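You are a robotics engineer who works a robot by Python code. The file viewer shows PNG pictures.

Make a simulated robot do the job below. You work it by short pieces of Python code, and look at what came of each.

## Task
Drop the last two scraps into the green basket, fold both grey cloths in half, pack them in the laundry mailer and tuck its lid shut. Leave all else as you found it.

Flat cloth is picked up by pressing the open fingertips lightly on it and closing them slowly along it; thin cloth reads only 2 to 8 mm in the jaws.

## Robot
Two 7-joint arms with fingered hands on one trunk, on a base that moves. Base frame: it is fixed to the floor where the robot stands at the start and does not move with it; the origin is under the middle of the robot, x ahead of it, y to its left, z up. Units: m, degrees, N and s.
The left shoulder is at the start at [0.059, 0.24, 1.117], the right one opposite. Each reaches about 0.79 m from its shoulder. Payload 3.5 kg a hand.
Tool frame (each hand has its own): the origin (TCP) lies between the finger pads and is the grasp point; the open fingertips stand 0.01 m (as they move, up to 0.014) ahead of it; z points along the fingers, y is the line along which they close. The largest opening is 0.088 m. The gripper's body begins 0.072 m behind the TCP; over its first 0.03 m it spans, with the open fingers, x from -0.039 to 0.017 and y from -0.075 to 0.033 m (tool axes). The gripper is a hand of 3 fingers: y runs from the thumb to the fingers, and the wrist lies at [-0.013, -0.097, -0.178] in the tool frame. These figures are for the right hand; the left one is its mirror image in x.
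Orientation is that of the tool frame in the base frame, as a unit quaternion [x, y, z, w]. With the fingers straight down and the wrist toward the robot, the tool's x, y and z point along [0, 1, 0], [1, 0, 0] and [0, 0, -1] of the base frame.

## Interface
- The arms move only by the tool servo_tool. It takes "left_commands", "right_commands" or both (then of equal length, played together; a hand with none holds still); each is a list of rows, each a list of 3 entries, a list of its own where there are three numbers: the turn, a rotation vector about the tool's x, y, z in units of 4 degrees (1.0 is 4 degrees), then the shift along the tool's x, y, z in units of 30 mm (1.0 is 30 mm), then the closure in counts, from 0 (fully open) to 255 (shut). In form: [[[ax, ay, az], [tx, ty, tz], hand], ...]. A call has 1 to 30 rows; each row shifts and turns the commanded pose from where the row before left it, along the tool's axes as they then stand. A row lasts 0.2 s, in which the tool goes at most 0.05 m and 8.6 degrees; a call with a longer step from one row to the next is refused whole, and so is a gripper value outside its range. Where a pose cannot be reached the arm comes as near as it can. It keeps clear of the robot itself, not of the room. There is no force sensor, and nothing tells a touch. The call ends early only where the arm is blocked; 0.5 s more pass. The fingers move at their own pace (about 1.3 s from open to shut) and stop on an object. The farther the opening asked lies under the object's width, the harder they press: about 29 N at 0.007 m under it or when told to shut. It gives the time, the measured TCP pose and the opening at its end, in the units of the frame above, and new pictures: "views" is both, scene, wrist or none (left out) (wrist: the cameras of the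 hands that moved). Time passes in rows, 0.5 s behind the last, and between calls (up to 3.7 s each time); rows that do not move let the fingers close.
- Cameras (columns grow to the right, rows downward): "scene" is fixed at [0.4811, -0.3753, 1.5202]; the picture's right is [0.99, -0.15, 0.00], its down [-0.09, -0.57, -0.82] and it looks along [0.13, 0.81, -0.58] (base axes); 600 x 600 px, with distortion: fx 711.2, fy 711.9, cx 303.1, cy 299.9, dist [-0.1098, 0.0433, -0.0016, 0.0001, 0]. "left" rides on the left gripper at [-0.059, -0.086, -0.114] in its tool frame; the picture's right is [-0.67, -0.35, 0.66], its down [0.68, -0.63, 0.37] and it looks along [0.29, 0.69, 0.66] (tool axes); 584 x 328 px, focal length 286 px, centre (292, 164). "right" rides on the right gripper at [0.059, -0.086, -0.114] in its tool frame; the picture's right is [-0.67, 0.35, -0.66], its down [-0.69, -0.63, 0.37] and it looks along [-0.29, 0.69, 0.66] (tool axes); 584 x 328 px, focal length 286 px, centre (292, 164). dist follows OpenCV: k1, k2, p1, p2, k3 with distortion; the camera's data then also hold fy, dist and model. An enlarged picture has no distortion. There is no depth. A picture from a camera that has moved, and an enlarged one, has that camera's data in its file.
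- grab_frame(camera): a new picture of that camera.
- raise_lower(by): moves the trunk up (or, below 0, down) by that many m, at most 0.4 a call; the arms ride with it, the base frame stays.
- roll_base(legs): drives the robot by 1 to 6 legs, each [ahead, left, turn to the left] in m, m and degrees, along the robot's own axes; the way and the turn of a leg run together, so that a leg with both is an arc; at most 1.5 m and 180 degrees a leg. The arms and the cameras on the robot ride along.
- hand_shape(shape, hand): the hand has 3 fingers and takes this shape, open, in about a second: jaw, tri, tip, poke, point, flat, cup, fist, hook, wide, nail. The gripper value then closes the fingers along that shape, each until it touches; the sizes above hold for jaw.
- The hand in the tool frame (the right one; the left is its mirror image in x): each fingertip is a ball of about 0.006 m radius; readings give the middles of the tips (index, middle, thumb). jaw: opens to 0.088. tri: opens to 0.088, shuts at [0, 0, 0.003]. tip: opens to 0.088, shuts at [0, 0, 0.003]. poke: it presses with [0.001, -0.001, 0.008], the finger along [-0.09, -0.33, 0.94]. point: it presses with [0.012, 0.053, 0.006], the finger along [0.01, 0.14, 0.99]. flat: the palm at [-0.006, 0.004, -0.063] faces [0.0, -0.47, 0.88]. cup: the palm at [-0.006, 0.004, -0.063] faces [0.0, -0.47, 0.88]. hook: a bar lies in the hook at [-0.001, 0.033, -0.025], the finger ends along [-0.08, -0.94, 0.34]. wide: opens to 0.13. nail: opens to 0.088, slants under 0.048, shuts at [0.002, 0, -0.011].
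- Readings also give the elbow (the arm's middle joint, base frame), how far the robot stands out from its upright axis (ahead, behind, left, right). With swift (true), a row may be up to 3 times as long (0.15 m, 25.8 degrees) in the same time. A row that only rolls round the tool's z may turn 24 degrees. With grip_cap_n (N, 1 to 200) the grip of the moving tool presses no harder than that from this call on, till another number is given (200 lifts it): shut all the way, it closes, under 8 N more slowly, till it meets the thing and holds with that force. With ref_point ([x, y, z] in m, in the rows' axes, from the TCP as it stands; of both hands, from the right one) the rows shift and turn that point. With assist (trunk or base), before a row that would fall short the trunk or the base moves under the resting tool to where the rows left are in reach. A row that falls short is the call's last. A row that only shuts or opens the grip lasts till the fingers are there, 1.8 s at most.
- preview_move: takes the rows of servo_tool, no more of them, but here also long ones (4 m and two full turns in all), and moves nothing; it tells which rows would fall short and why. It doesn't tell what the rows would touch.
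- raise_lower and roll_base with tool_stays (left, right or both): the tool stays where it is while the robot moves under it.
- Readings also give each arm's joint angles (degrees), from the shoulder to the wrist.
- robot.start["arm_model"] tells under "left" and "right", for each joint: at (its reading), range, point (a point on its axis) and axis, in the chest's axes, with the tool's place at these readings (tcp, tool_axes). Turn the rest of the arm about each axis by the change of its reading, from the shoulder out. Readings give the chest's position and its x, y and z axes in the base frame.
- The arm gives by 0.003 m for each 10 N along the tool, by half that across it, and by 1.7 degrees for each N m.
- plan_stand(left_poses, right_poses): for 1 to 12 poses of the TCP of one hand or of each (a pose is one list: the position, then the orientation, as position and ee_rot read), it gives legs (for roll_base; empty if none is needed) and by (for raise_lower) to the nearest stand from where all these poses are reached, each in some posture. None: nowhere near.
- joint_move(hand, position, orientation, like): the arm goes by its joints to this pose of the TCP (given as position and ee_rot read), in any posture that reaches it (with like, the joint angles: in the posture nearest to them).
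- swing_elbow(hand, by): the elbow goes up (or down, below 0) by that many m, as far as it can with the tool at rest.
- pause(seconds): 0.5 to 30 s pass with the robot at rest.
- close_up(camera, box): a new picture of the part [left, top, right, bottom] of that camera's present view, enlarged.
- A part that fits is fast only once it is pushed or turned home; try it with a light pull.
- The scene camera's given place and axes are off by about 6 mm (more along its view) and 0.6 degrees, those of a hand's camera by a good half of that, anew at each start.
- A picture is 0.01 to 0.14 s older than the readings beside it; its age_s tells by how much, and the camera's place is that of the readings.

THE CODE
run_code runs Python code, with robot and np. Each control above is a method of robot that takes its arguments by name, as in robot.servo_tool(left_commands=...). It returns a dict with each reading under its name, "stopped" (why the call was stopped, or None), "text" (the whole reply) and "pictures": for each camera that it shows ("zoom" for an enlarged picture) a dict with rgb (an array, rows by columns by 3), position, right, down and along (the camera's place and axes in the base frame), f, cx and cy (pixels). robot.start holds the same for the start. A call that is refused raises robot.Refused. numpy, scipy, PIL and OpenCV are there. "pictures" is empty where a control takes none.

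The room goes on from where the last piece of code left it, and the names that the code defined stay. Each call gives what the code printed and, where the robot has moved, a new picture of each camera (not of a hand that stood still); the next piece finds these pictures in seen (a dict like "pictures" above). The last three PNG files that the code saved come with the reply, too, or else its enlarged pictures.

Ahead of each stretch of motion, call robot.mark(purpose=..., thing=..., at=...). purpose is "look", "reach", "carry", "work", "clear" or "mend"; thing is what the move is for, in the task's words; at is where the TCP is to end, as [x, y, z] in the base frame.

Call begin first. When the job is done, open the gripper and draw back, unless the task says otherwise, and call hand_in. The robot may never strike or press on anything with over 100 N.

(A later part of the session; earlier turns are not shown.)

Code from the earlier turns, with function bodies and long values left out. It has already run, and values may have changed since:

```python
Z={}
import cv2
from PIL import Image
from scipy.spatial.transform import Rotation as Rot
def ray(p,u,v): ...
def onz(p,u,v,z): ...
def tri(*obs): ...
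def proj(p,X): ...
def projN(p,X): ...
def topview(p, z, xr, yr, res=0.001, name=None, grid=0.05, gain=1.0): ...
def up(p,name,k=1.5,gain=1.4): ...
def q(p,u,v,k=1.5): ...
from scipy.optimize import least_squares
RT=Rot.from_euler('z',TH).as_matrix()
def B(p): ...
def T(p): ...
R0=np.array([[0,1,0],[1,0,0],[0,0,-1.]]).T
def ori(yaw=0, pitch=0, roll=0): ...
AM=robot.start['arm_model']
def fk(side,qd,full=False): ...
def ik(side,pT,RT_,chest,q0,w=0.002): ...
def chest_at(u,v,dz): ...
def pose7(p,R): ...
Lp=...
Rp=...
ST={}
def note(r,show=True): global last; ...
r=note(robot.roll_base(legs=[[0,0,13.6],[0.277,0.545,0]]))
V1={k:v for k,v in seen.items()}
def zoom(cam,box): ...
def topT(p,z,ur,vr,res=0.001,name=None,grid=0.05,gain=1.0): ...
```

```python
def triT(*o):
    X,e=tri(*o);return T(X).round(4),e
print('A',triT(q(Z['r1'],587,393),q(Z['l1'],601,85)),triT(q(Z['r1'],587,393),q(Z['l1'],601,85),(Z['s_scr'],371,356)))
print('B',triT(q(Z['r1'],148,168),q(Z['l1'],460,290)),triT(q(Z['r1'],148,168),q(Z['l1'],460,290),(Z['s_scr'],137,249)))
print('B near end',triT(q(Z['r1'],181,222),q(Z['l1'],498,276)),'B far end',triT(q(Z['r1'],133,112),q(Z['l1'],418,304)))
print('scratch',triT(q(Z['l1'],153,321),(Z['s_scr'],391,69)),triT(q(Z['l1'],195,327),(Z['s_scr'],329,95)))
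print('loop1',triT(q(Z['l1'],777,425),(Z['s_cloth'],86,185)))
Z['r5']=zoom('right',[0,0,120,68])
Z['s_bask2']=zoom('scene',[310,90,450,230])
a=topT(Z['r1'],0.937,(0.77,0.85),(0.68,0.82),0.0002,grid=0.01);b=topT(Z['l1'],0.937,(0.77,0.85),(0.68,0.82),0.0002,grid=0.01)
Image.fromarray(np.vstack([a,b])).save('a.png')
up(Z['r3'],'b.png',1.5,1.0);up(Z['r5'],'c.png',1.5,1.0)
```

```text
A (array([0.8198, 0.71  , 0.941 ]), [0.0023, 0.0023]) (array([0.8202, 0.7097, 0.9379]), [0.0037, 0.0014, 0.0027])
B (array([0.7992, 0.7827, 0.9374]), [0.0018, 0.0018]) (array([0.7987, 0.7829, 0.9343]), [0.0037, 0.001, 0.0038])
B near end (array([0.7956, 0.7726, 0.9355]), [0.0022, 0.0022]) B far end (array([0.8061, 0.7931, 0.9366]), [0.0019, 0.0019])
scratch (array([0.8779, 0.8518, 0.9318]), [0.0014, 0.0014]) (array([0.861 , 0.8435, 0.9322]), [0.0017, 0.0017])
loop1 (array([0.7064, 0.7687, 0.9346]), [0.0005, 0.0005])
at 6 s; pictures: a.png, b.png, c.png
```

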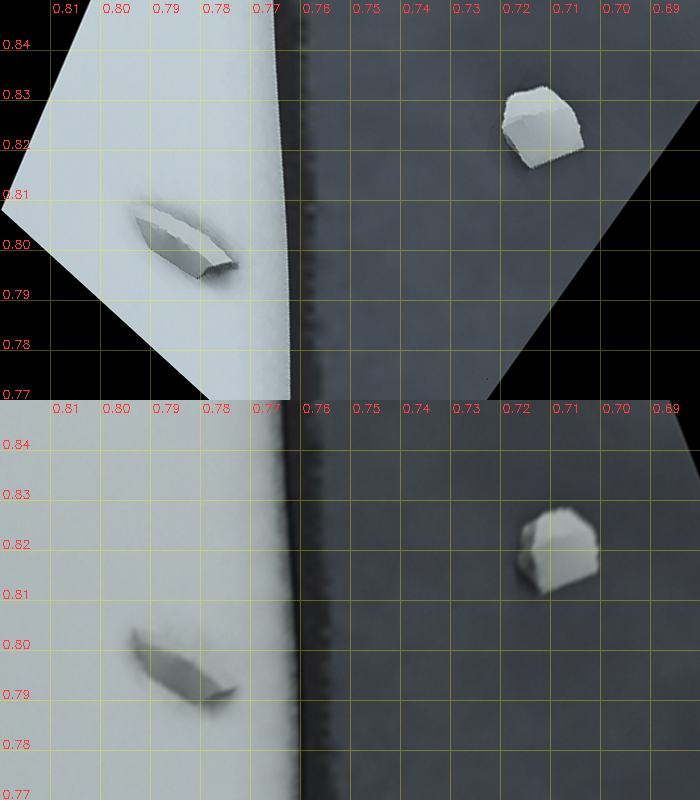

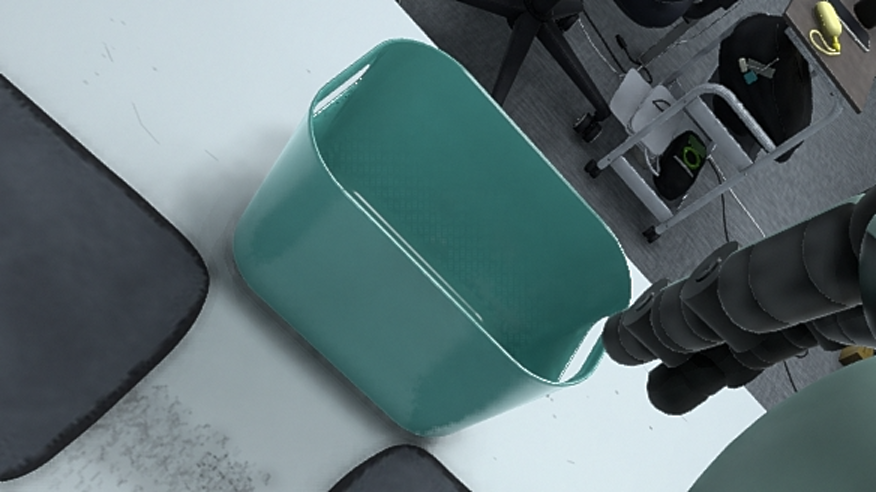

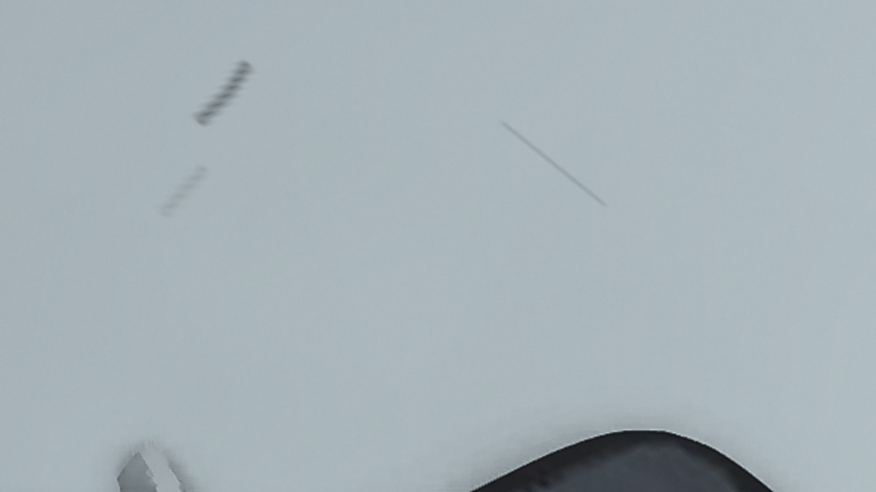

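```python
from scipy.interpolate import CubicSpline, PchipInterpolator
from scipy.spatial.transform import Slerp, RotationSpline
CL={'left':0,'right':0}
def rows_from(side,poses,start=None):
    p,R=(ST[side]['p'],ST[side]['R']) if start is None else start
    out=[]
    for p2,R2,c in poses:
        rv=Rot.from_matrix(R.T@R2).as_rotvec(degrees=True)/4
        sh=R.T@(np.array(p2)-p)/0.03
        out.append([rv.tolist(),sh.tolist(),float(np.clip(round(c),0,255))]);p,R=np.array(p2),R2
    return out
def path(side,keys,v=0.04,w=7.0,n=None,ease=True,start=None):
    # smooth path from the present pose through keys [(p,R,c)]; R or c None = keep
    p0,Ra,c0=(ST[side]['p'],ST[side]['R'],CL[side]) if start is None else start
    P=[np.array(p0,float)];Rs=[Ra];C=[c0]
    for p,R,c in keys:
        P.append(P[-1] if p is None else np.array(p,float));Rs.append(Rs[-1] if R is None else R);C.append(C[-1] if c is None else c)
    P=np.array(P);RR=Rot.from_matrix(np.array(Rs))
    d=[max(np.linalg.norm(P[i+1]-P[i])/v,np.degrees((RR[i].inv()*RR[i+1]).magnitude())/w,0.05) for i in range(len(P)-1)]
    t=np.r_[0,np.cumsum(d)];fp=PchipInterpolator(t,P);fr=Slerp(t,RR)
    tt=np.linspace(0,t[-1],400);pp=fp(tt);rr=fr(tt)
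    ds=np.maximum(np.linalg.norm(np.diff(pp,axis=0),axis=1)/v,np.degrees((rr[:-1].inv()*rr[1:]).magnitude())/w)+1e-9
    s=np.r_[0,np.cumsum(ds)]
    N=n or int(np.ceil(s[-1]))+(1 if ease and s[-1]>1.5 else 0)
    N=max(N,1);wts=np.ones(N)
    if ease and N>2: wts[0]=wts[-1]=0.5
    ti=np.clip(np.interp(np.cumsum(wts)/wts.sum()*s[-1],s,tt),0,t[-1])
    return [(fp(x),fr(x).as_matrix(),float(np.interp(x,t,C))) for x in ti]
def both(kl,kr,**kw):
    n=max(len(path('left',kl,**kw)),len(path('right',kr,**kw)))
    return dict(left=path('left',kl,n=n,**kw),right=path('right',kr,n=n,**kw))
CMD={}
def cmds(left=None,right=None,fromcmd=False):
    a={}
    for s,ps in (('left',left),('right',right)):
        if ps is not None: a[s+'_commands']=rows_from(s,ps,CMD[s] if fromcmd else None)
    return a
def prev(left=None,right=None,fromcmd=False):
    r=robot.preview_move(**cmds(left,right,fromcmd));print(r['text']);return r
def go(left=None,right=None,fromcmd=False,show=True,**kw):
    a=cmds(left,right,fromcmd)
    r=robot.servo_tool(**a,**kw);note(r,show)
    for s,ps in (('left',left),('right',right)):
        if ps is not None:
            CL[s]=ps[-1][2];CMD[s]=(np.array(ps[-1][0]),ps[-1][1])
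            if show: print(s,'err mm',((ST[s]['p']-ps[-1][0])*1000).round(1),'deg',round(np.degrees(Rot.from_matrix(ST[s]['R'].T@ps[-1][1]).magnitude()),2),'tips',tips(s).round(4).tolist())
    return r
def tips(s): return ST[s]['p']+ST[s]['tips']@ST[s]['R'].T
def cnt(w): return 255*(1-w/0.088)
def mark(purpose,thing,p): robot.mark(purpose=purpose,thing=thing,at=B(p).tolist())
pa=path('left',[((0.817,0.710,0.985),ori(10),cnt(0.028))])
print(len(pa));r=prev(left=pa)
if 'every row is in reach' in r['text']:
    mark('reach','scrap on the cloth',(0.817,0.710,0.985))
    note(robot.hand_shape(shape='nail',hand='left'),False)
    go(left=path('left',[((0.817,0.710,0.985),ori(10),cnt(0.028))]))
    print(ST['left']['tips'])
```

```text
10
left hand would fall short: row 7, 8, 9, 10 (row 7: joint 1, 2 at its end (1 is at the shoulder); short by 0.014 m and 0.0 degrees; another posture of the arm reaches the last pose; with assist the robot looks for a place from which the rows are in reach)
left fingertips at the last pose, as now bent (base frame): [[0.671, 0.896, 0.986], [0.667, 0.909, 0.985], [0.579, 0.86, 0.986]]
at 6 s; pictures: scene
```

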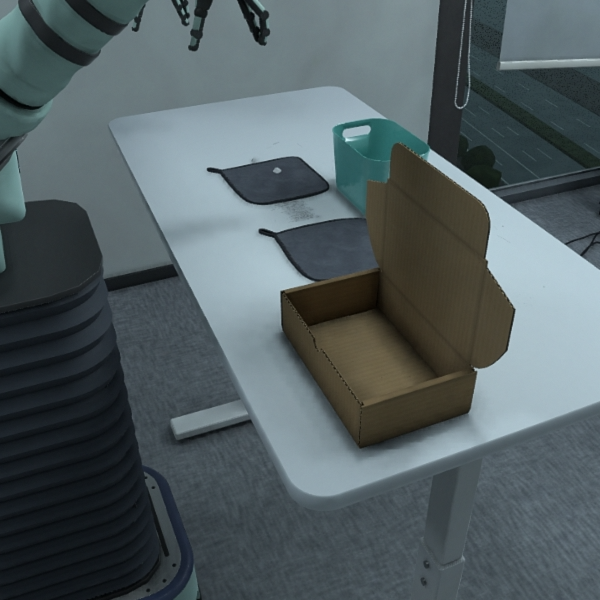

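```python
def chest_now(): return T(last['chest position']),RT.T@np.array(last['chest axes']).T
ch=chest_now()
for s in ('left','right'):
    a,b=fk(s,ST[s]['q']);print(s,ch[0]+ch[1]@a,ST[s]['p'])
def ikall(side,p,R,ch,n=24,seed=0):
    rg=np.array(AM[side]['range']);rs=np.random.RandomState(seed);out=[]
    for i in range(n):
        q0=rg[:,0]+(rg[:,1]-rg[:,0])*rs.uniform(0.15,0.85,7)
        qq,e,a=ik(side,p,R,ch,q0)
        if e<0.001 and a<0.5:
            out.append((np.min(np.minimum(qq-rg[:,0],rg[:,1]-qq)),qq,ch[0]+ch[1]@fk(side,qq,True)[2][3]))
    return sorted(out,key=lambda x:-x[0])
hp=(0.815,0.712,1.01)
for m,qq,el in ikall('left',hp,ori(10),ch):
    q0=np.array(ST['left']['q']);tr=np.array([ch[0]+ch[1]@fk('left',q0+(qq-q0)*t)[0] for t in np.linspace(0,1,20)])
    print(round(m),qq.round(0),el.round(2),'minz',tr[:,2].min().round(3),'umax',tr[:,0].max().round(2),'dq',np.abs(qq-q0).max().round(0))
```

```text
left [0.6743 0.9387 1.1807] [0.6762 0.9409 1.1787]
right [0.6788 0.5151 1.2467] [0.68   0.5177 1.2443]
39 [  48.   31.  -29.  105.   66. -125.   96.] [0.55 0.9  1.06] minz 0.999 umax 0.81 dq 70.0
39 [  56.   43.  -43.  105.   72. -114.  103.] [0.56 0.94 1.11] minz 1.006 umax 0.81 dq 76.0
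39 [  57.   44.  -45.  105.   72. -113.  104.] [0.56 0.94 1.12] minz 1.007 umax 0.81 dq 78.0
37 [  46.   29.  -26.  105.   64. -127.   94.] [0.55 0.89 1.05] minz 0.998 umax 0.81 dq 72.0
32 [  42.   17.  -15.  104.   55. -132.   85.] [0.53 0.84 1.01] minz 0.991 umax 0.81 dq 84.0
32 [  41.   12.  -11.  104.   51. -132.   80.] [0.53 0.82 1.01] minz 0.988 umax 0.81 dq 89.0
32 [  41.    9.   -9.  104.   48. -132.   77.] [0.52 0.81 1.  ] minz 0.987 umax 0.81 dq 92.0
28 [  40.    5.   -6.  104.   43. -132.   72.] [0.52 0.79 1.  ] minz 0.986 umax 0.81 dq 96.0
27 [ 112.   51. -120.  106. -135.   60.  -93.] [0.59 0.9  1.36] minz 0.998 umax 0.87 dq 249.0
23 [ 102.   55. -106.  106. -141.   70. -102.] [0.59 0.93 1.32] minz 1.003 umax 0.86 dq 255.0
22 [ 40.   0.  -1. 104. 122. 131. 150.] [0.51 0.77 0.99] minz 1.01 umax 0.84 dq 215.0
21 [  40.   -2.    0.  104.   34. -130.   63.] [0.51 0.76 0.99] minz 0.985 umax 0.82 dq 103.0
18 [  94.   56.  -96.  106. -146.   77. -109.] [0.59 0.94 1.29] minz 1.005 umax 0.86 dq 260.0
12 [ 122.   44. -135.  105.   76.  -46.  124.] [0.58 0.86 1.39] minz 0.983 umax 0.81 dq 168.0
10 [  41.  -13.   10.  104.   20. -124.   48.] [0.5 0.7 1. ] minz 0.986 umax 0.82 dq 114.0
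0 [  48.   31.  -28.  105.  158.  125. -172.] [0.55 0.9  1.06] minz 1.01 umax 0.9 dq 232.0
0 [ 44. -23.  20. 105. 109. 116. 136.] [0.49 0.66 1.02] minz 1.01 umax 0.82 dq 201.0
0 [  48.   31.  -28.  105.  158.  125. -172.] [0.55 0.9  1.06] minz 1.01 umax 0.9 dq 232.0
0 [  71.   53.  -65.  106. -164.   98. -131.] [0.58 0.96 1.19] minz 1.008 umax 0.83 dq 278.0
0 [  44.  -23.   20.  105.    6. -116.   34.] [0.49 0.66 1.02] minz 0.991 umax 0.83 dq 124.0
0 [  44.  -23.   20.  105.    6. -116.   34.] [0.49 0.66 1.02] minz 0.991 umax 0.83 dq 124.0
at 6 s; pictures: none, as the robot has not moved
```

```python
hp=(0.812,0.711,1.01)
mark('reach','scrap on the cloth',hp)
note(robot.hand_shape(shape='nail',hand='left'),False)
P7=pose7(hp,ori(10))
r=note(robot.joint_move(hand='left',position=P7[:3],orientation=P7[3:],like=[60,46,-49,105,73,-109,106]))
print(ST['left']['tips'])
```

```text
left p [0.8133 0.7126 1.01  ] yaw,pitch,roll [10.  -0.3 -0. ] w 0.0879 q [59.5, 46.8, -49.0, 106.3, 73.7, -109.8, 105.5] el [0.56 0.95 1.14]
right p [0.6792 0.5151 1.2444] yaw,pitch,roll [-0.2 -0.1  0.1] w 0.0876 q [129.4, 53.7, -85.2, 116.5, -117.9, 97.4, -118.4] el [0.53 0.22 1.45]
t 9.6 stopped None base uv [0.275 0.548] 13.5 chest [0.269 0.55  1.226]
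[[-0.0005  0.0489  0.0019]
 [ 0.0078 -0.0029 -0.0398]
 [ 0.0003 -0.0499  0.0004]]
at 10 s; pictures: scene, right, left
```

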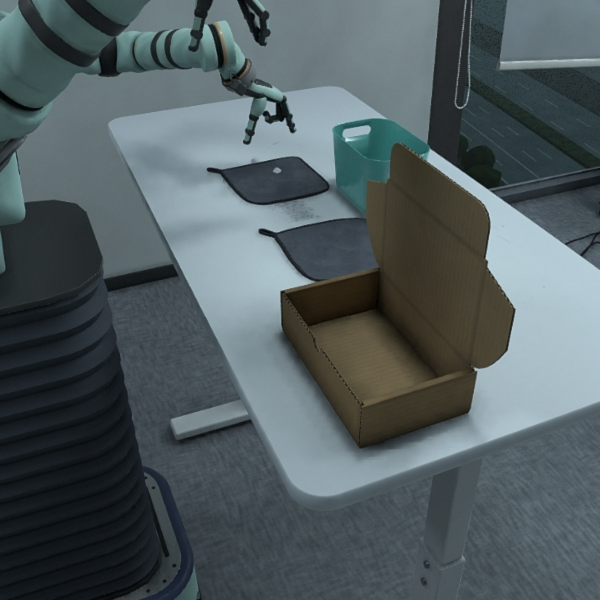

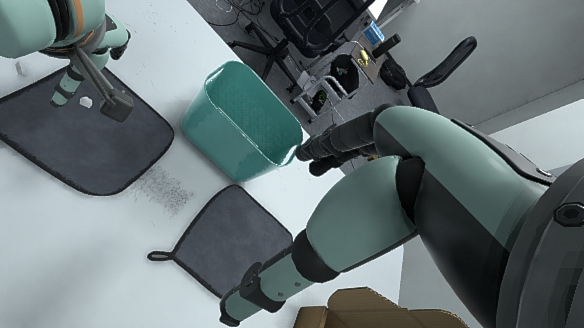

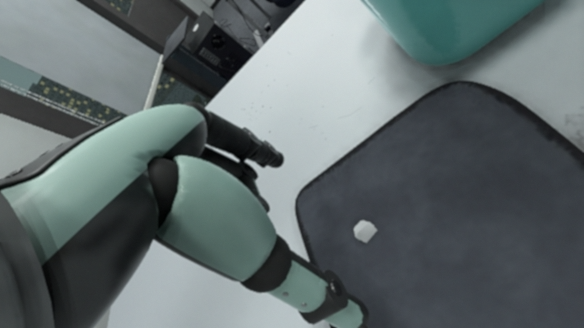

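```python
V2=dict(seen);ST2={s:dict(ST[s]) for s in ST}
Z['l2']=zoom('left',[315,200,415,260]);Z['l2b']=zoom('left',[240,80,440,200]);Z['s2']=zoom('scene',[225,100,325,200]);Z['r2b']=zoom('right',[10,40,140,115])
def ann(p,name,P=[],k=1.5,gain=1.0,col=(255,0,0)):
    im=np.clip(p['rgb'].astype(float)*gain,0,255).astype(np.uint8)
    im=cv2.resize(im,None,fx=k,fy=k,interpolation=cv2.INTER_CUBIC)
    for X in P:
        u,v=(proj(p,B(X))+0.5)*k-0.5
        if abs(u)<5000 and abs(v)<5000:
            cv2.drawMarker(im,(int(round(u)),int(round(v))),col,cv2.MARKER_CROSS,8,1)
    if name: Image.fromarray(im).save(name)
    return im
tl=list(tips('left'))
ann(Z['s2'],'a.png',tl,gain=1.3)
Image.fromarray(np.vstack([ann(Z['l2'],None,[(0.82,0.71,0.94)]),ann(Z['l2b'],None,tl)])).save('b.png')
ann(Z['r2b'],'c.png',tl);
```

```text
at 10 s; pictures: a.png, b.png, c.png
```

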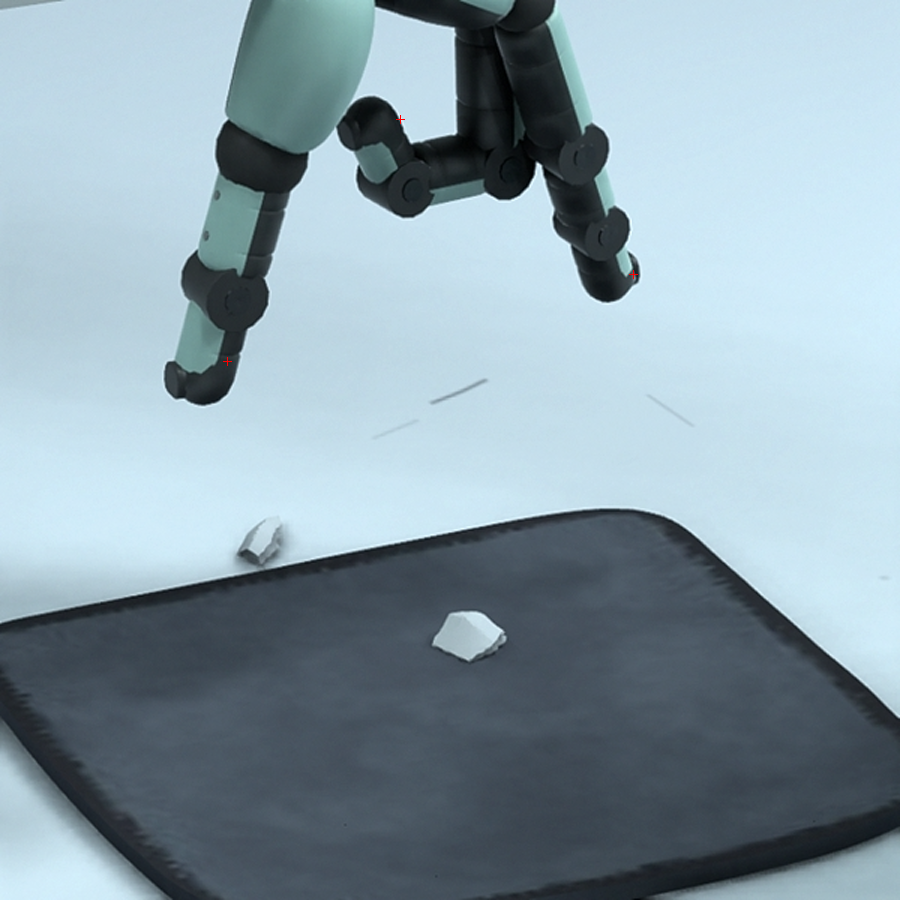

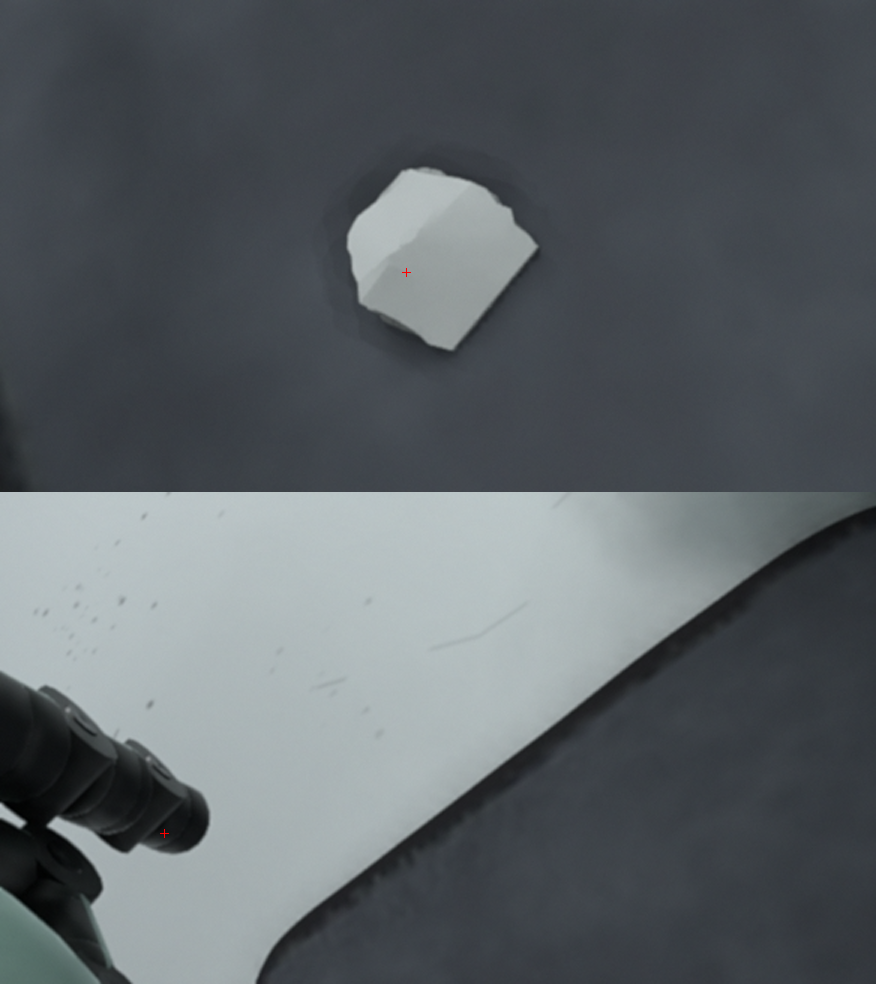

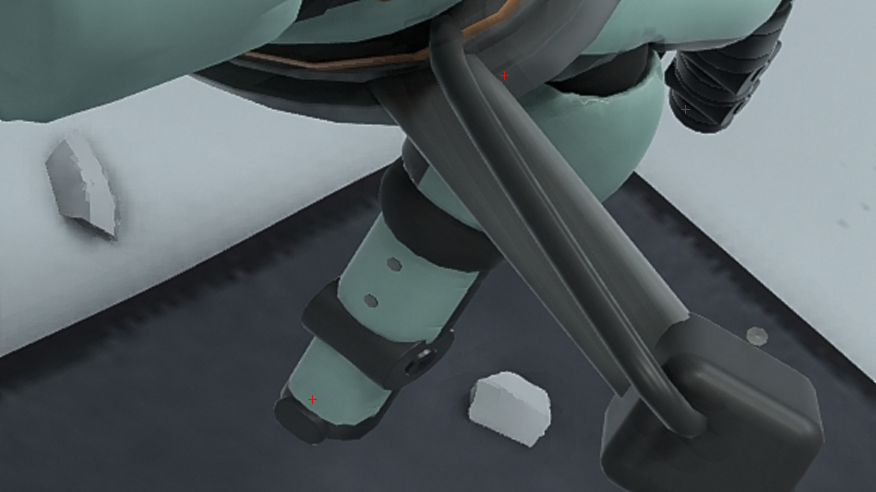

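```python
OBS=[]  # (name, cam, pic, u, v, sigma px)
FIX={}
def add(name,cam,p,u,v,k=1.5,s=2.0): OBS.append((name,cam,p,(u+0.5)/k-0.5,(v+0.5)/k-0.5,s/k))
def addm(cam,p,d,k=1.5,s=2.0):
    for n,(u,v) in d.items(): add(n,cam,p,u,v,k,s)
addm('left',Z['l2'],dict(A1=(538,246),A2=(453,350),A3=(360,302)),s=3)
addm('right',Z['r1'],dict(A1=(608,432),A2=(545,404),A3=(553,365),B1=(181,222)))
addm('left',Z['l1'],dict(A1=(633,70),A2=(617,102),t1=(153,321),t2=(195,327),t3=(190,195),t4=(153,237),t5=(222,321),t6=(258,328),t10=(154,64),t11=(92,29),t12=(127,18),B1=(498,276)))
addm('scene',Z['s2'],dict(A1=(470,660),A2=(433,644),t1=(487,380),t2=(431,403),t3=(693,426),t4=(647,395),t5=(417,420),t6=(373,438),B1=(262,565),Lth=(207,374),Lix=(607,272)))
addm('right',Z['r5'],dict(t1=(246,63),t2=(200,122),t3=(606,205),t4=(503,122),t5=(204,168),t6=(165,213)),s=3)
addm('left',Z['l2b'],dict(t7=(429,158),t8=(480,143),t9=(528,110),t10=(150,212),t11=(122,108),t12=(154,113),Lix=(175,326)))
addm('right',Z['r3'],dict(t7=(133,103),t8=(140,123),t9=(159,143)))
addm('right',Z['r2b'],dict(A1=(531,446),A2=(469,417),B1=(116,239)))
addm('right',Z['r2b'],dict(Lix=(703,100)),s=5)
addm('scene',Z['s_box'],dict(nfb=(207,573),nft=(210,496),ffb=(68,361),fft=(66,293)),k=1,s=1.5)
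addm('right',Z['r_box'],dict(nfb=(300,113),nft=(340,28)),k=1,s=1.5)
addm('left',Z['l_box'],dict(ffb=(347,271),fft=(286,226)),k=1,s=1.5)
addm('scene',Z['s_lidtop'],dict(lidL=(210,281),fL1=(206,303),fL2=(96,291)))
addm('left',Z['l_lid'],dict(lidL=(251,50),fL1=(270,75),fL2=(241,265)))
FIX['Lix']=B(tl[0]);FIX['Lth']=B(tl[2])
CAL={c:np.zeros(6) for c in ('scene','left','right')}
def corr(p,d):
    A=np.array([p['right'],p['down'],p['along']]).T
    U,_,Vt=np.linalg.svd(A);A=U@Vt
    A2=A@Rot.from_rotvec(d[3:]).as_matrix();o=dict(p)
    o['position']=np.array(p['position'])+A@d[:3];o['right'],o['down'],o['along']=A2.T
    return o
def BA():
    global PT,ZT
    names=sorted({o[0] for o in OBS});cams=['scene','left','right']
    vk=lambda o:(o[1],tuple(np.round(o[2]['position'],4)))
    views=sorted({vk(o) for o in OBS if o[1]!='scene'})
    X0=[]
    for n in names:
        ob=[(o[2],o[3],o[4]) for o in OBS if o[0]==n]
        X0.append(FIX[n] if n in FIX else (tri(*ob)[0] if len(ob)>1 else onz(*ob[0],0.932)))
    x0=np.r_[np.zeros(18+6*len(views)),0.932,np.ravel(X0)];nv=18+6*len(views)
    def f(x):
        r=[];P=x[nv+1:].reshape(-1,3);cache={}
        for o in OBS:
            key=id(o[2])
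            if key not in cache:
                d=x[6*cams.index(o[1]):][:6].copy()
                if o[1]!='scene': d=d+x[18+6*views.index(vk(o)):][:6]
                cache[key]=corr(o[2],d)
            r+=list((proj(cache[key],P[names.index(o[0])])-o[3:5])/o[5])
        r+=list(x[:6]/[.004,.004,.008,.007,.007,.007]);r+=list(x[6:18]/([.002]*3+[.004]*3+[.002]*3+[.004]*3))
        r+=list(x[18:nv]/(([.0005]*3+[.0015]*3)*len(views)))
        for i,n in enumerate(names):
            if n in FIX: r+=list((P[i]-FIX[n])/0.0008)
            if n[0]=='t': r.append((P[i][2]-x[nv])/0.0002)
        return np.array(r)
    s=least_squares(f,x0,loss='soft_l1',x_scale=0.003)
    for i,c in enumerate(cams): CAL[c]=s.x[6*i:6*i+6];print(c,(CAL[c][:3]*1000).round(1),np.degrees(CAL[c][3:]).round(2))
    ZT=s.x[nv];PT={n:T(p) for n,p in zip(names,s.x[nv+1:].reshape(-1,3))}
    cov=np.linalg.inv(s.jac.T@s.jac)
    print('table z',ZT,'+-',np.sqrt(cov[nv,nv]),'rms',np.sqrt(np.mean(s.fun**2)))
    rr=s.fun[:2*len(OBS)].reshape(-1,2);print([(o[0],o[1],r.round(1).tolist()) for o,r in zip(OBS,rr) if np.abs(r).max()>2])
BA()
for n in PT:
    if n[0]!='t': print(n,PT[n])
def C(cam,p): return corr(p,CAL[cam])
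```

```text
scene [-0.5  2.8 -5.4] [0.08 0.06 0.81]
left [-2.1  1.7  5.3] [-0.04 -0.13 -0.03]
right [ 0.1  0.6 -1.9] [-0.05 -0.15 -0.11]
table z 0.9295913843058836 +- 0.0012367853050671482 rms 0.3878697865787861
[]
A1 [0.8209 0.705  0.9328]
A2 [0.8164 0.7157 0.9331]
A3 [0.8226 0.7205 0.9365]
B1 [0.7985 0.7766 0.9301]
Lix [0.8615 0.7205 1.0088]
Lth [0.7643 0.7039 1.009 ]
fL1 [0.7908 0.2294 1.1266]
fL2 [0.79   0.2808 1.1076]
ffb [0.647  0.2396 0.9313]
fft [0.6471 0.2395 0.994 ]
lidL [0.7899 0.2268 1.1336]
nfb [0.6447 0.001  0.9327]
nft [0.645  0.0027 0.9958]
at 10 s; pictures: none, as the robot has not moved
```

```python
ims=[topT(C(c,Z[n]),0.9345,(0.805,0.845),(0.69,0.735),0.00012,grid=0.005) for c,n in (('left','l2'),('right','r1'),('left','l1'))]
ims2=[topT(C(c,Z[n]),0.932,(0.785,0.825),(0.765,0.81),0.00012,grid=0.005) for c,n in (('scene','s2'),('right','r1'),('left','l1'))]
h=min(i.shape[0] for i in ims+ims2);w=min(i.shape[1] for i in ims+ims2)
Image.fromarray(np.vstack([np.hstack([i[:h,:w] for i in ims]),np.hstack([i[:h,:w] for i in ims2])])).save('a.png')
Z['s_A']=zoom('scene',[246,150,290,180]);up(Z['s_A'],'b.png',1.5,1.2)
```

```text
at 10 s; pictures: a.png, b.png
```

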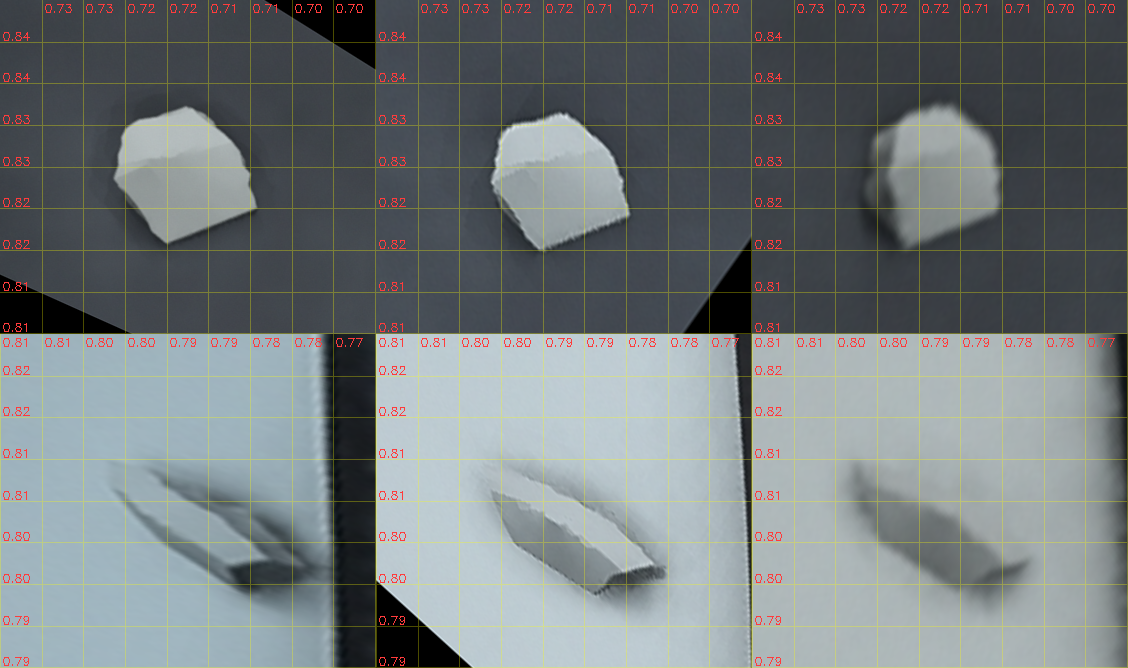

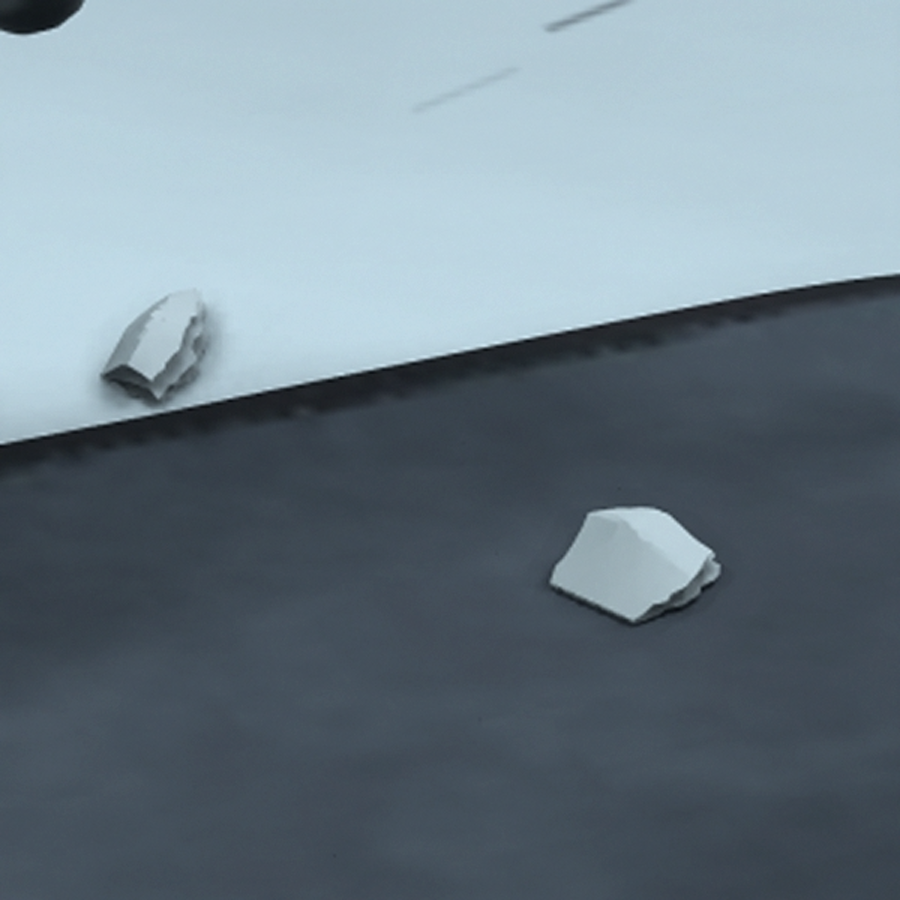

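```python
RA=ori(-62)
pa=path('left',[((0.824,0.713,0.953),RA,cnt(0.027))],w=8.2)
r=prev(left=pa)
if 'every row is in reach' in r['text']:
    mark('reach','scrap on the cloth',(0.824,0.713,0.935))
    go(left=pa);print(ST['left']['tips'])
    Z['l3']=zoom('left',[230,170,370,270]);Z['s3']=zoom('scene',[240,125,315,200])
    tl=list(tips('left'))
    ann(C('left',Z['l3']),'a.png',tl+[(0.824,0.713,0.9355)],gain=1.3);ann(C('scene',Z['s3']),'b.png',tl+[(0.824,0.713,0.9355)],gain=1.3)
```

```text
every row is in reach
left fingertips at the last pose, as now bent (base frame): [[0.664, 0.849, 0.951], [0.635, 0.894, 0.993], [0.598, 0.923, 0.952]]
left p [0.8219 0.7114 0.9544] yaw,pitch,roll [-62.1   0.1   0.1] w 0.0309 q [52.7, 47.2, -42.5, 84.8, 102.2, -73.4, -6.9] el [0.55 0.96 1.12]
right p [0.6793 0.5153 1.2444] yaw,pitch,roll [-0.2 -0.   0. ] w 0.0876 q [129.4, 53.7, -85.2, 116.5, -117.9, 97.4, -118.4] el [0.53 0.22 1.45]
t 12.1 stopped None base uv [0.275 0.548] 13.5 chest [0.269 0.55  1.226]
left err mm [-2.1 -1.6  1.4] deg 0.2 tips [[0.8288, 0.694, 0.9655], [0.8268, 0.7184, 0.9935], [0.8122, 0.7319, 0.9651]]
[[-0.002   0.0186 -0.0111]
 [ 0.0077 -0.0038 -0.0391]
 [ 0.001  -0.0226 -0.0108]]
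at 12 s; pictures: scene, left, a.png, b.png
```

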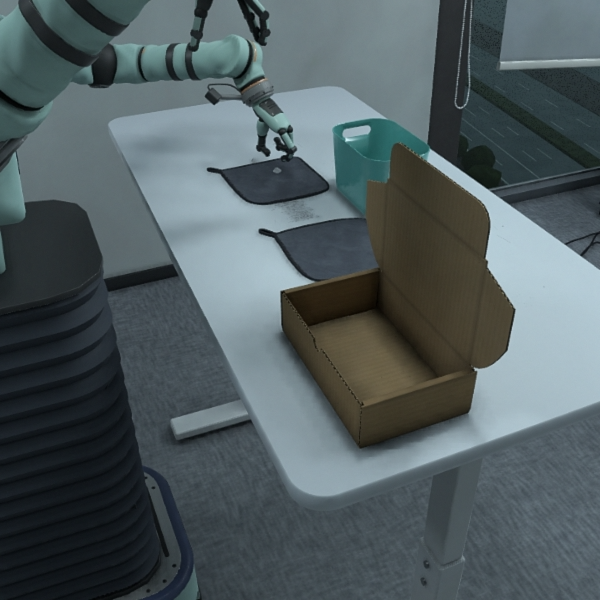

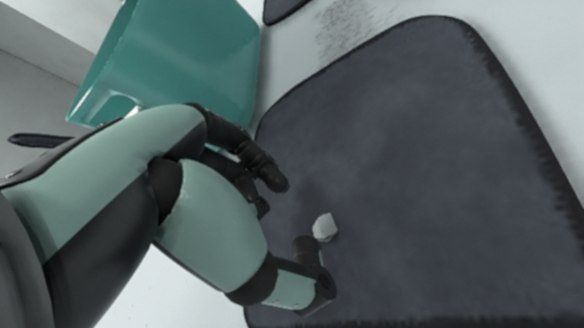

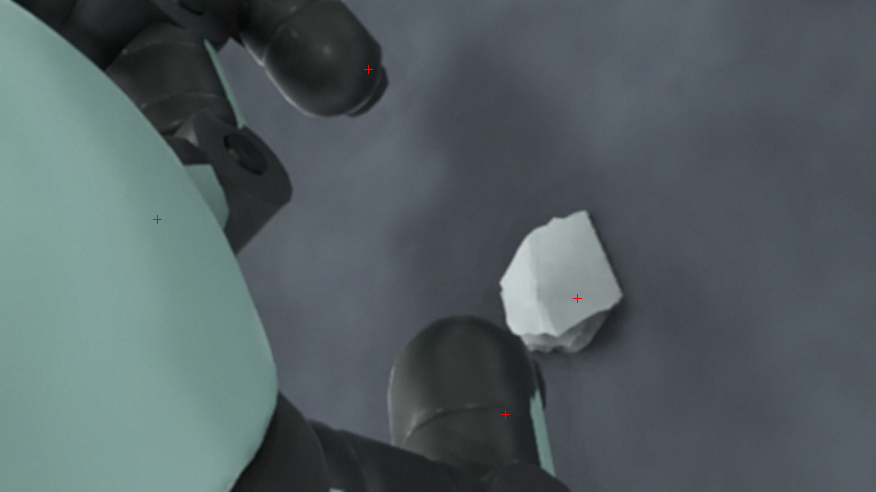

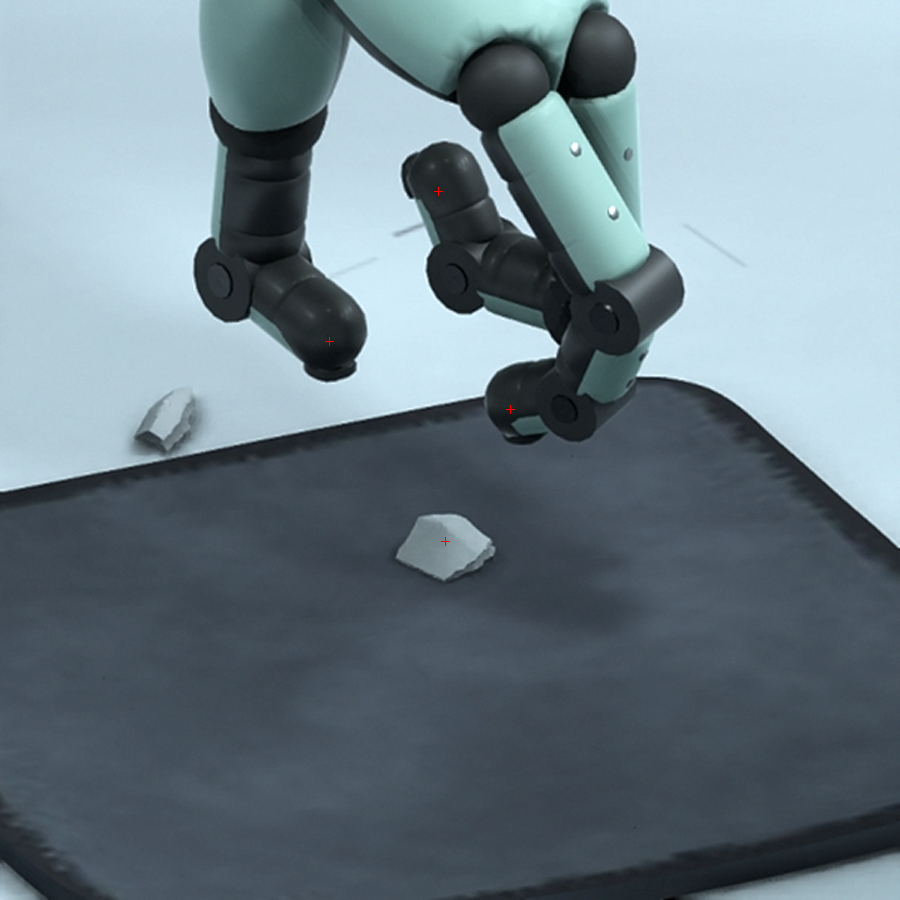

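```python
def integ(p,R,rows):
    p=np.array(p,float)
    for rv,sh,c in rows:
        p=p+R@np.array(sh)*0.03;R=R@Rot.from_rotvec(np.array(rv)*4,degrees=True).as_matrix()
    return p,R
CMD['left']=integ(hp,ori(10),rows_from('left',pa,(ST2['left']['p'],ST2['left']['R'])))
CMD['right']=(ST['right']['p'].copy(),ST['right']['R'].copy())
print(CMD['left'][0])
_path=path
def path(side,keys,start=None,**kw):
    return _path(side,keys,start=start or (CMD[side][0],CMD[side][1],CL[side]),**kw)
def cmds(left=None,right=None,fromcmd=True):
    a={}
    for s,ps in (('left',left),('right',right)):
        if ps is not None: a[s+'_commands']=rows_from(s,ps,CMD[s])
    return a
def sync(s): CMD[s]=(ST[s]['p'].copy(),ST[s]['R'].copy())
addm('left',Z['l3'],dict(A1=(586,211),A2=(622,295),A3=(553,336)),s=3)
addm('left',Z['l3'],dict(Lth2=(462,385),Lix2=(322,58)),s=6)
addm('scene',Z['s3'],dict(A1=(445,580),A2=(396,558),A3=(421,515),Lth2=(331,334),Lix2=(520,402)),s=3)
FIX['Lth2']=B(tl[2]);FIX['Lix2']=B(tl[0])
BA()
for n in PT:
    if n[0]!='t': print(n,PT[n])
print(tl)
```

```text
[0.8229 0.7115 0.953 ]
scene [-0.7  3.5 -6.2] [0.07 0.05 0.85]
left [-0.2  2.5  4.8] [ 0.03 -0.18 -0.1 ]
right [ 0.2  1.3 -1.9] [-0.08 -0.13 -0.15]
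table z 0.9291704966175429 +- 0.0008139798008502424 rms 0.48728591751345546
[]
A1 [0.8202 0.7041 0.9323]
A2 [0.8157 0.7148 0.9326]
A3 [0.8216 0.7192 0.9371]
B1 [0.7979 0.7757 0.9297]
Lix [0.8611 0.72   1.0081]
Lix2 [0.83   0.6937 0.9658]
Lth [0.764  0.7039 1.0083]
Lth2 [0.8119 0.7311 0.9657]
fL1 [0.7904 0.229  1.1259]
fL2 [0.7897 0.2805 1.1069]
ffb [0.6462 0.239  0.9305]
fft [0.6464 0.239  0.9932]
lidL [0.7896 0.2264 1.133 ]
nfb [0.644  0.0003 0.9321]
nft [0.6443 0.002  0.9952]
[array([0.8288, 0.694 , 0.9655]), array([0.8268, 0.7184, 0.9935]), array([0.8122, 0.7319, 0.9651])]
at 12 s; pictures: none, as the robot has not moved
```

```python
def go(left=None,right=None,show=True,**kw):
    r=robot.servo_tool(**cmds(left,right),**kw);note(r,show)
    for s,ps in (('left',left),('right',right)):
        if ps is not None:
            CL[s]=ps[-1][2];CMD[s]=(np.array(ps[-1][0]),ps[-1][1])
            if show: print(s,'err mm',((ST[s]['p']-ps[-1][0])*1000).round(1),'deg',round(np.degrees(Rot.from_matrix(ST[s]['R'].T@ps[-1][1]).magnitude()),2),'tips',tips(s).round(4).tolist())
    if r['stopped']: print('STOPPED',r['text'])
    return r
def prev(left=None,right=None):
    r=robot.preview_move(**cmds(left,right));ok='every row is in reach' in r['text']
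    if not ok: print(r['text'])
    return ok
RA=CMD['left'][1];c=CL['left']
g=np.array([0.8253,0.711,0.9288])
go(left=[(g+[0,0,0.012],RA,c),(g+[0,0,0.004],RA,c),(g,RA,c)],grip_cap_n=5)
Z['s4']=zoom('scene',[240,130,315,205]);ann(C('scene',Z['s4']),'a.png',list(tips('left')),gain=1.3)
Z['l4']=zoom('left',[210,150,370,270]);ann(C('left',Z['l4']),'b.png',list(tips('left')),gain=1.3);
```

```text
left p [0.8255 0.7118 0.9293] yaw,pitch,roll [-62.1   0.1  -0. ] w 0.0274 q [51.2, 45.1, -42.8, 81.8, 100.4, -71.3, -10.1] el [0.54 0.95 1.1 ]
right p [0.6792 0.5154 1.2444] yaw,pitch,roll [-0.2 -0.   0. ] w 0.0876 q [129.4, 53.7, -85.2, 116.5, -117.9, 97.4, -118.4] el [0.53 0.22 1.45]
t 13.0 stopped None base uv [0.275 0.548] 13.5 chest [0.269 0.55  1.226]
left err mm [0.2 0.8 0.5] deg 0.33 tips [[0.8336, 0.6939, 0.9399], [0.8311, 0.7183, 0.9702], [0.8151, 0.7293, 0.9414]]
at 13 s; pictures: scene, left, a.png, b.png
```

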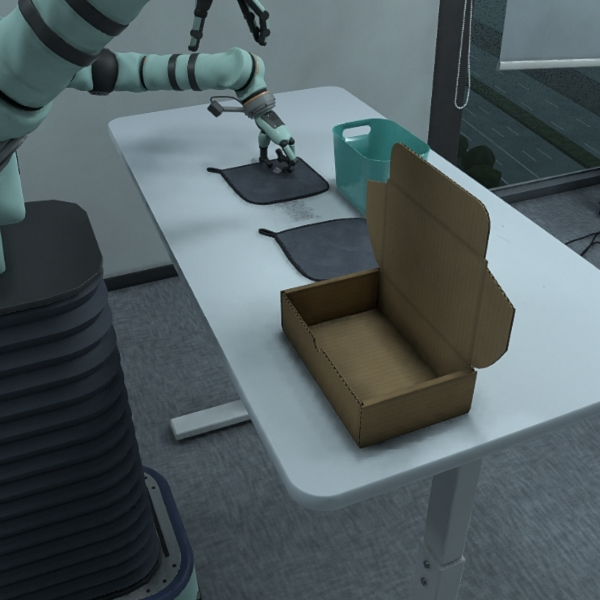

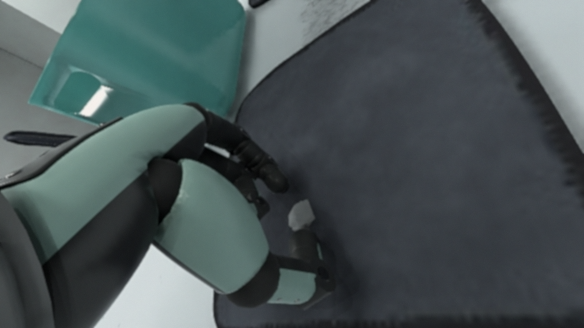

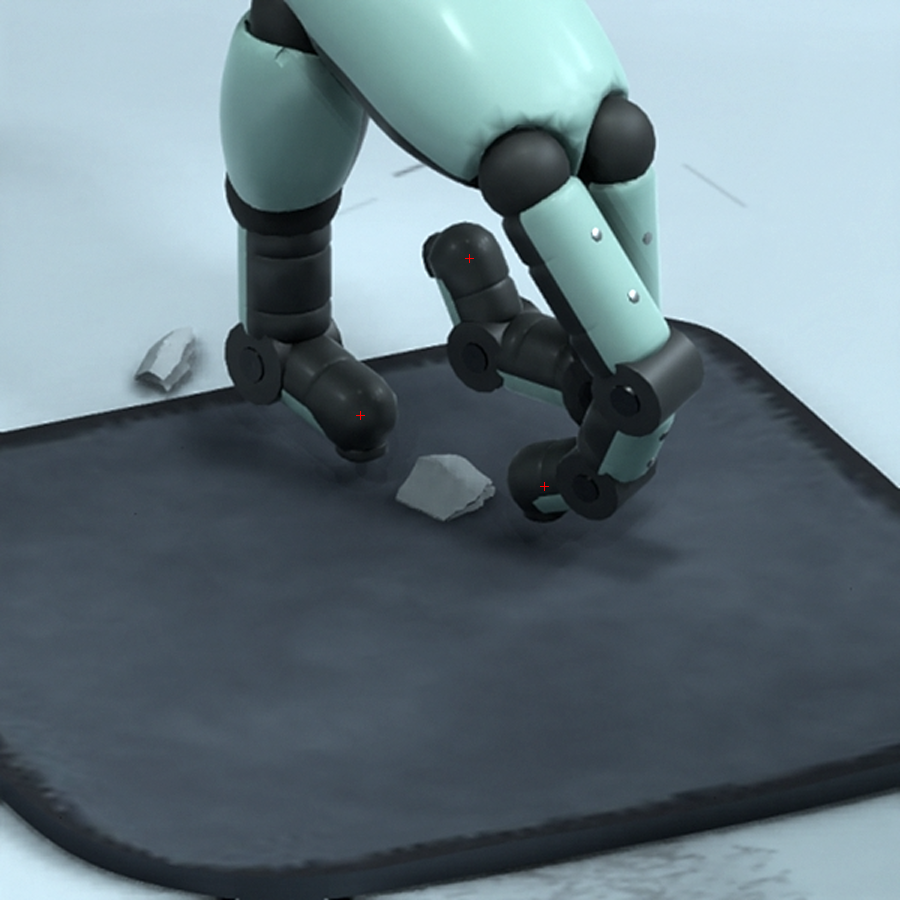

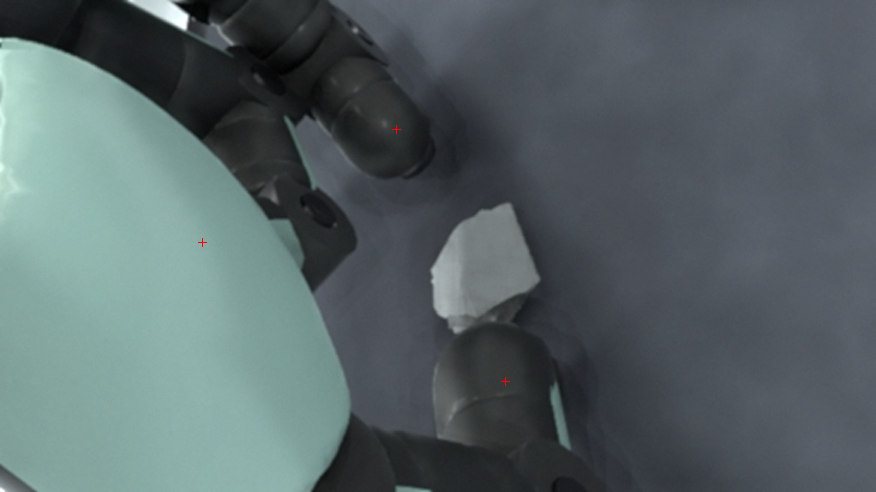

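```python
g2=g+[0,0,-0.0012]
go(left=[(g2,RA,c),(g2,RA,255),(g2,RA,255)],grip_cap_n=5)
mark('carry','scrap on the cloth',g2+[0,0,0.024])
go(left=[(g2+[0,0,0.008*i],RA,255) for i in (1,2,3)])
Z['s4']=zoom('scene',[240,130,315,205]);ann(C('scene',Z['s4']),'a.png',[],gain=1.3)
Z['l4']=zoom('left',[210,150,370,270]);ann(C('left',Z['l4']),'b.png',[],gain=1.3);
```

```text
left p [0.8255 0.7121 0.928 ] yaw,pitch,roll [-62.1   0.1   0.1] w 0.0069 q [51.0, 45.0, -42.8, 81.8, 100.2, -71.1, -10.2] el [0.54 0.95 1.1 ]
right p [0.6793 0.5153 1.2444] yaw,pitch,roll [-0.2 -0.1  0.1] w 0.0876 q [129.4, 53.7, -85.2, 116.5, -117.9, 97.4, -118.4] el [0.53 0.22 1.45]
t 15.1 stopped None base uv [0.275 0.548] 13.5 chest [0.269 0.55  1.226]
left err mm [0.2 1.1 0.4] deg 0.26 tips [[0.8268, 0.7041, 0.9376], [0.8309, 0.7193, 0.9733], [0.8173, 0.7224, 0.9395]]
left p [0.8247 0.7097 0.9523] yaw,pitch,roll [-62.1   0.1   0.1] w 0.0065 q [52.9, 46.7, -42.7, 84.0, 101.9, -73.2, -7.2] el [0.55 0.95 1.11]
right p [0.6794 0.5153 1.2443] yaw,pitch,roll [-0.2 -0.1  0.1] w 0.0876 q [129.4, 53.7, -85.2, 116.5, -117.9, 97.4, -118.4] el [0.53 0.22 1.45]
t 16.1 stopped None base uv [0.275 0.548] 13.5 chest [0.269 0.55  1.226]
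left err mm [-0.6 -1.3  0.7] deg 0.26 tips [[0.826, 0.7017, 0.9619], [0.831, 0.7154, 0.9998], [0.8165, 0.7199, 0.9638]]
at 16 s; pictures: scene, left, a.png, b.png
```

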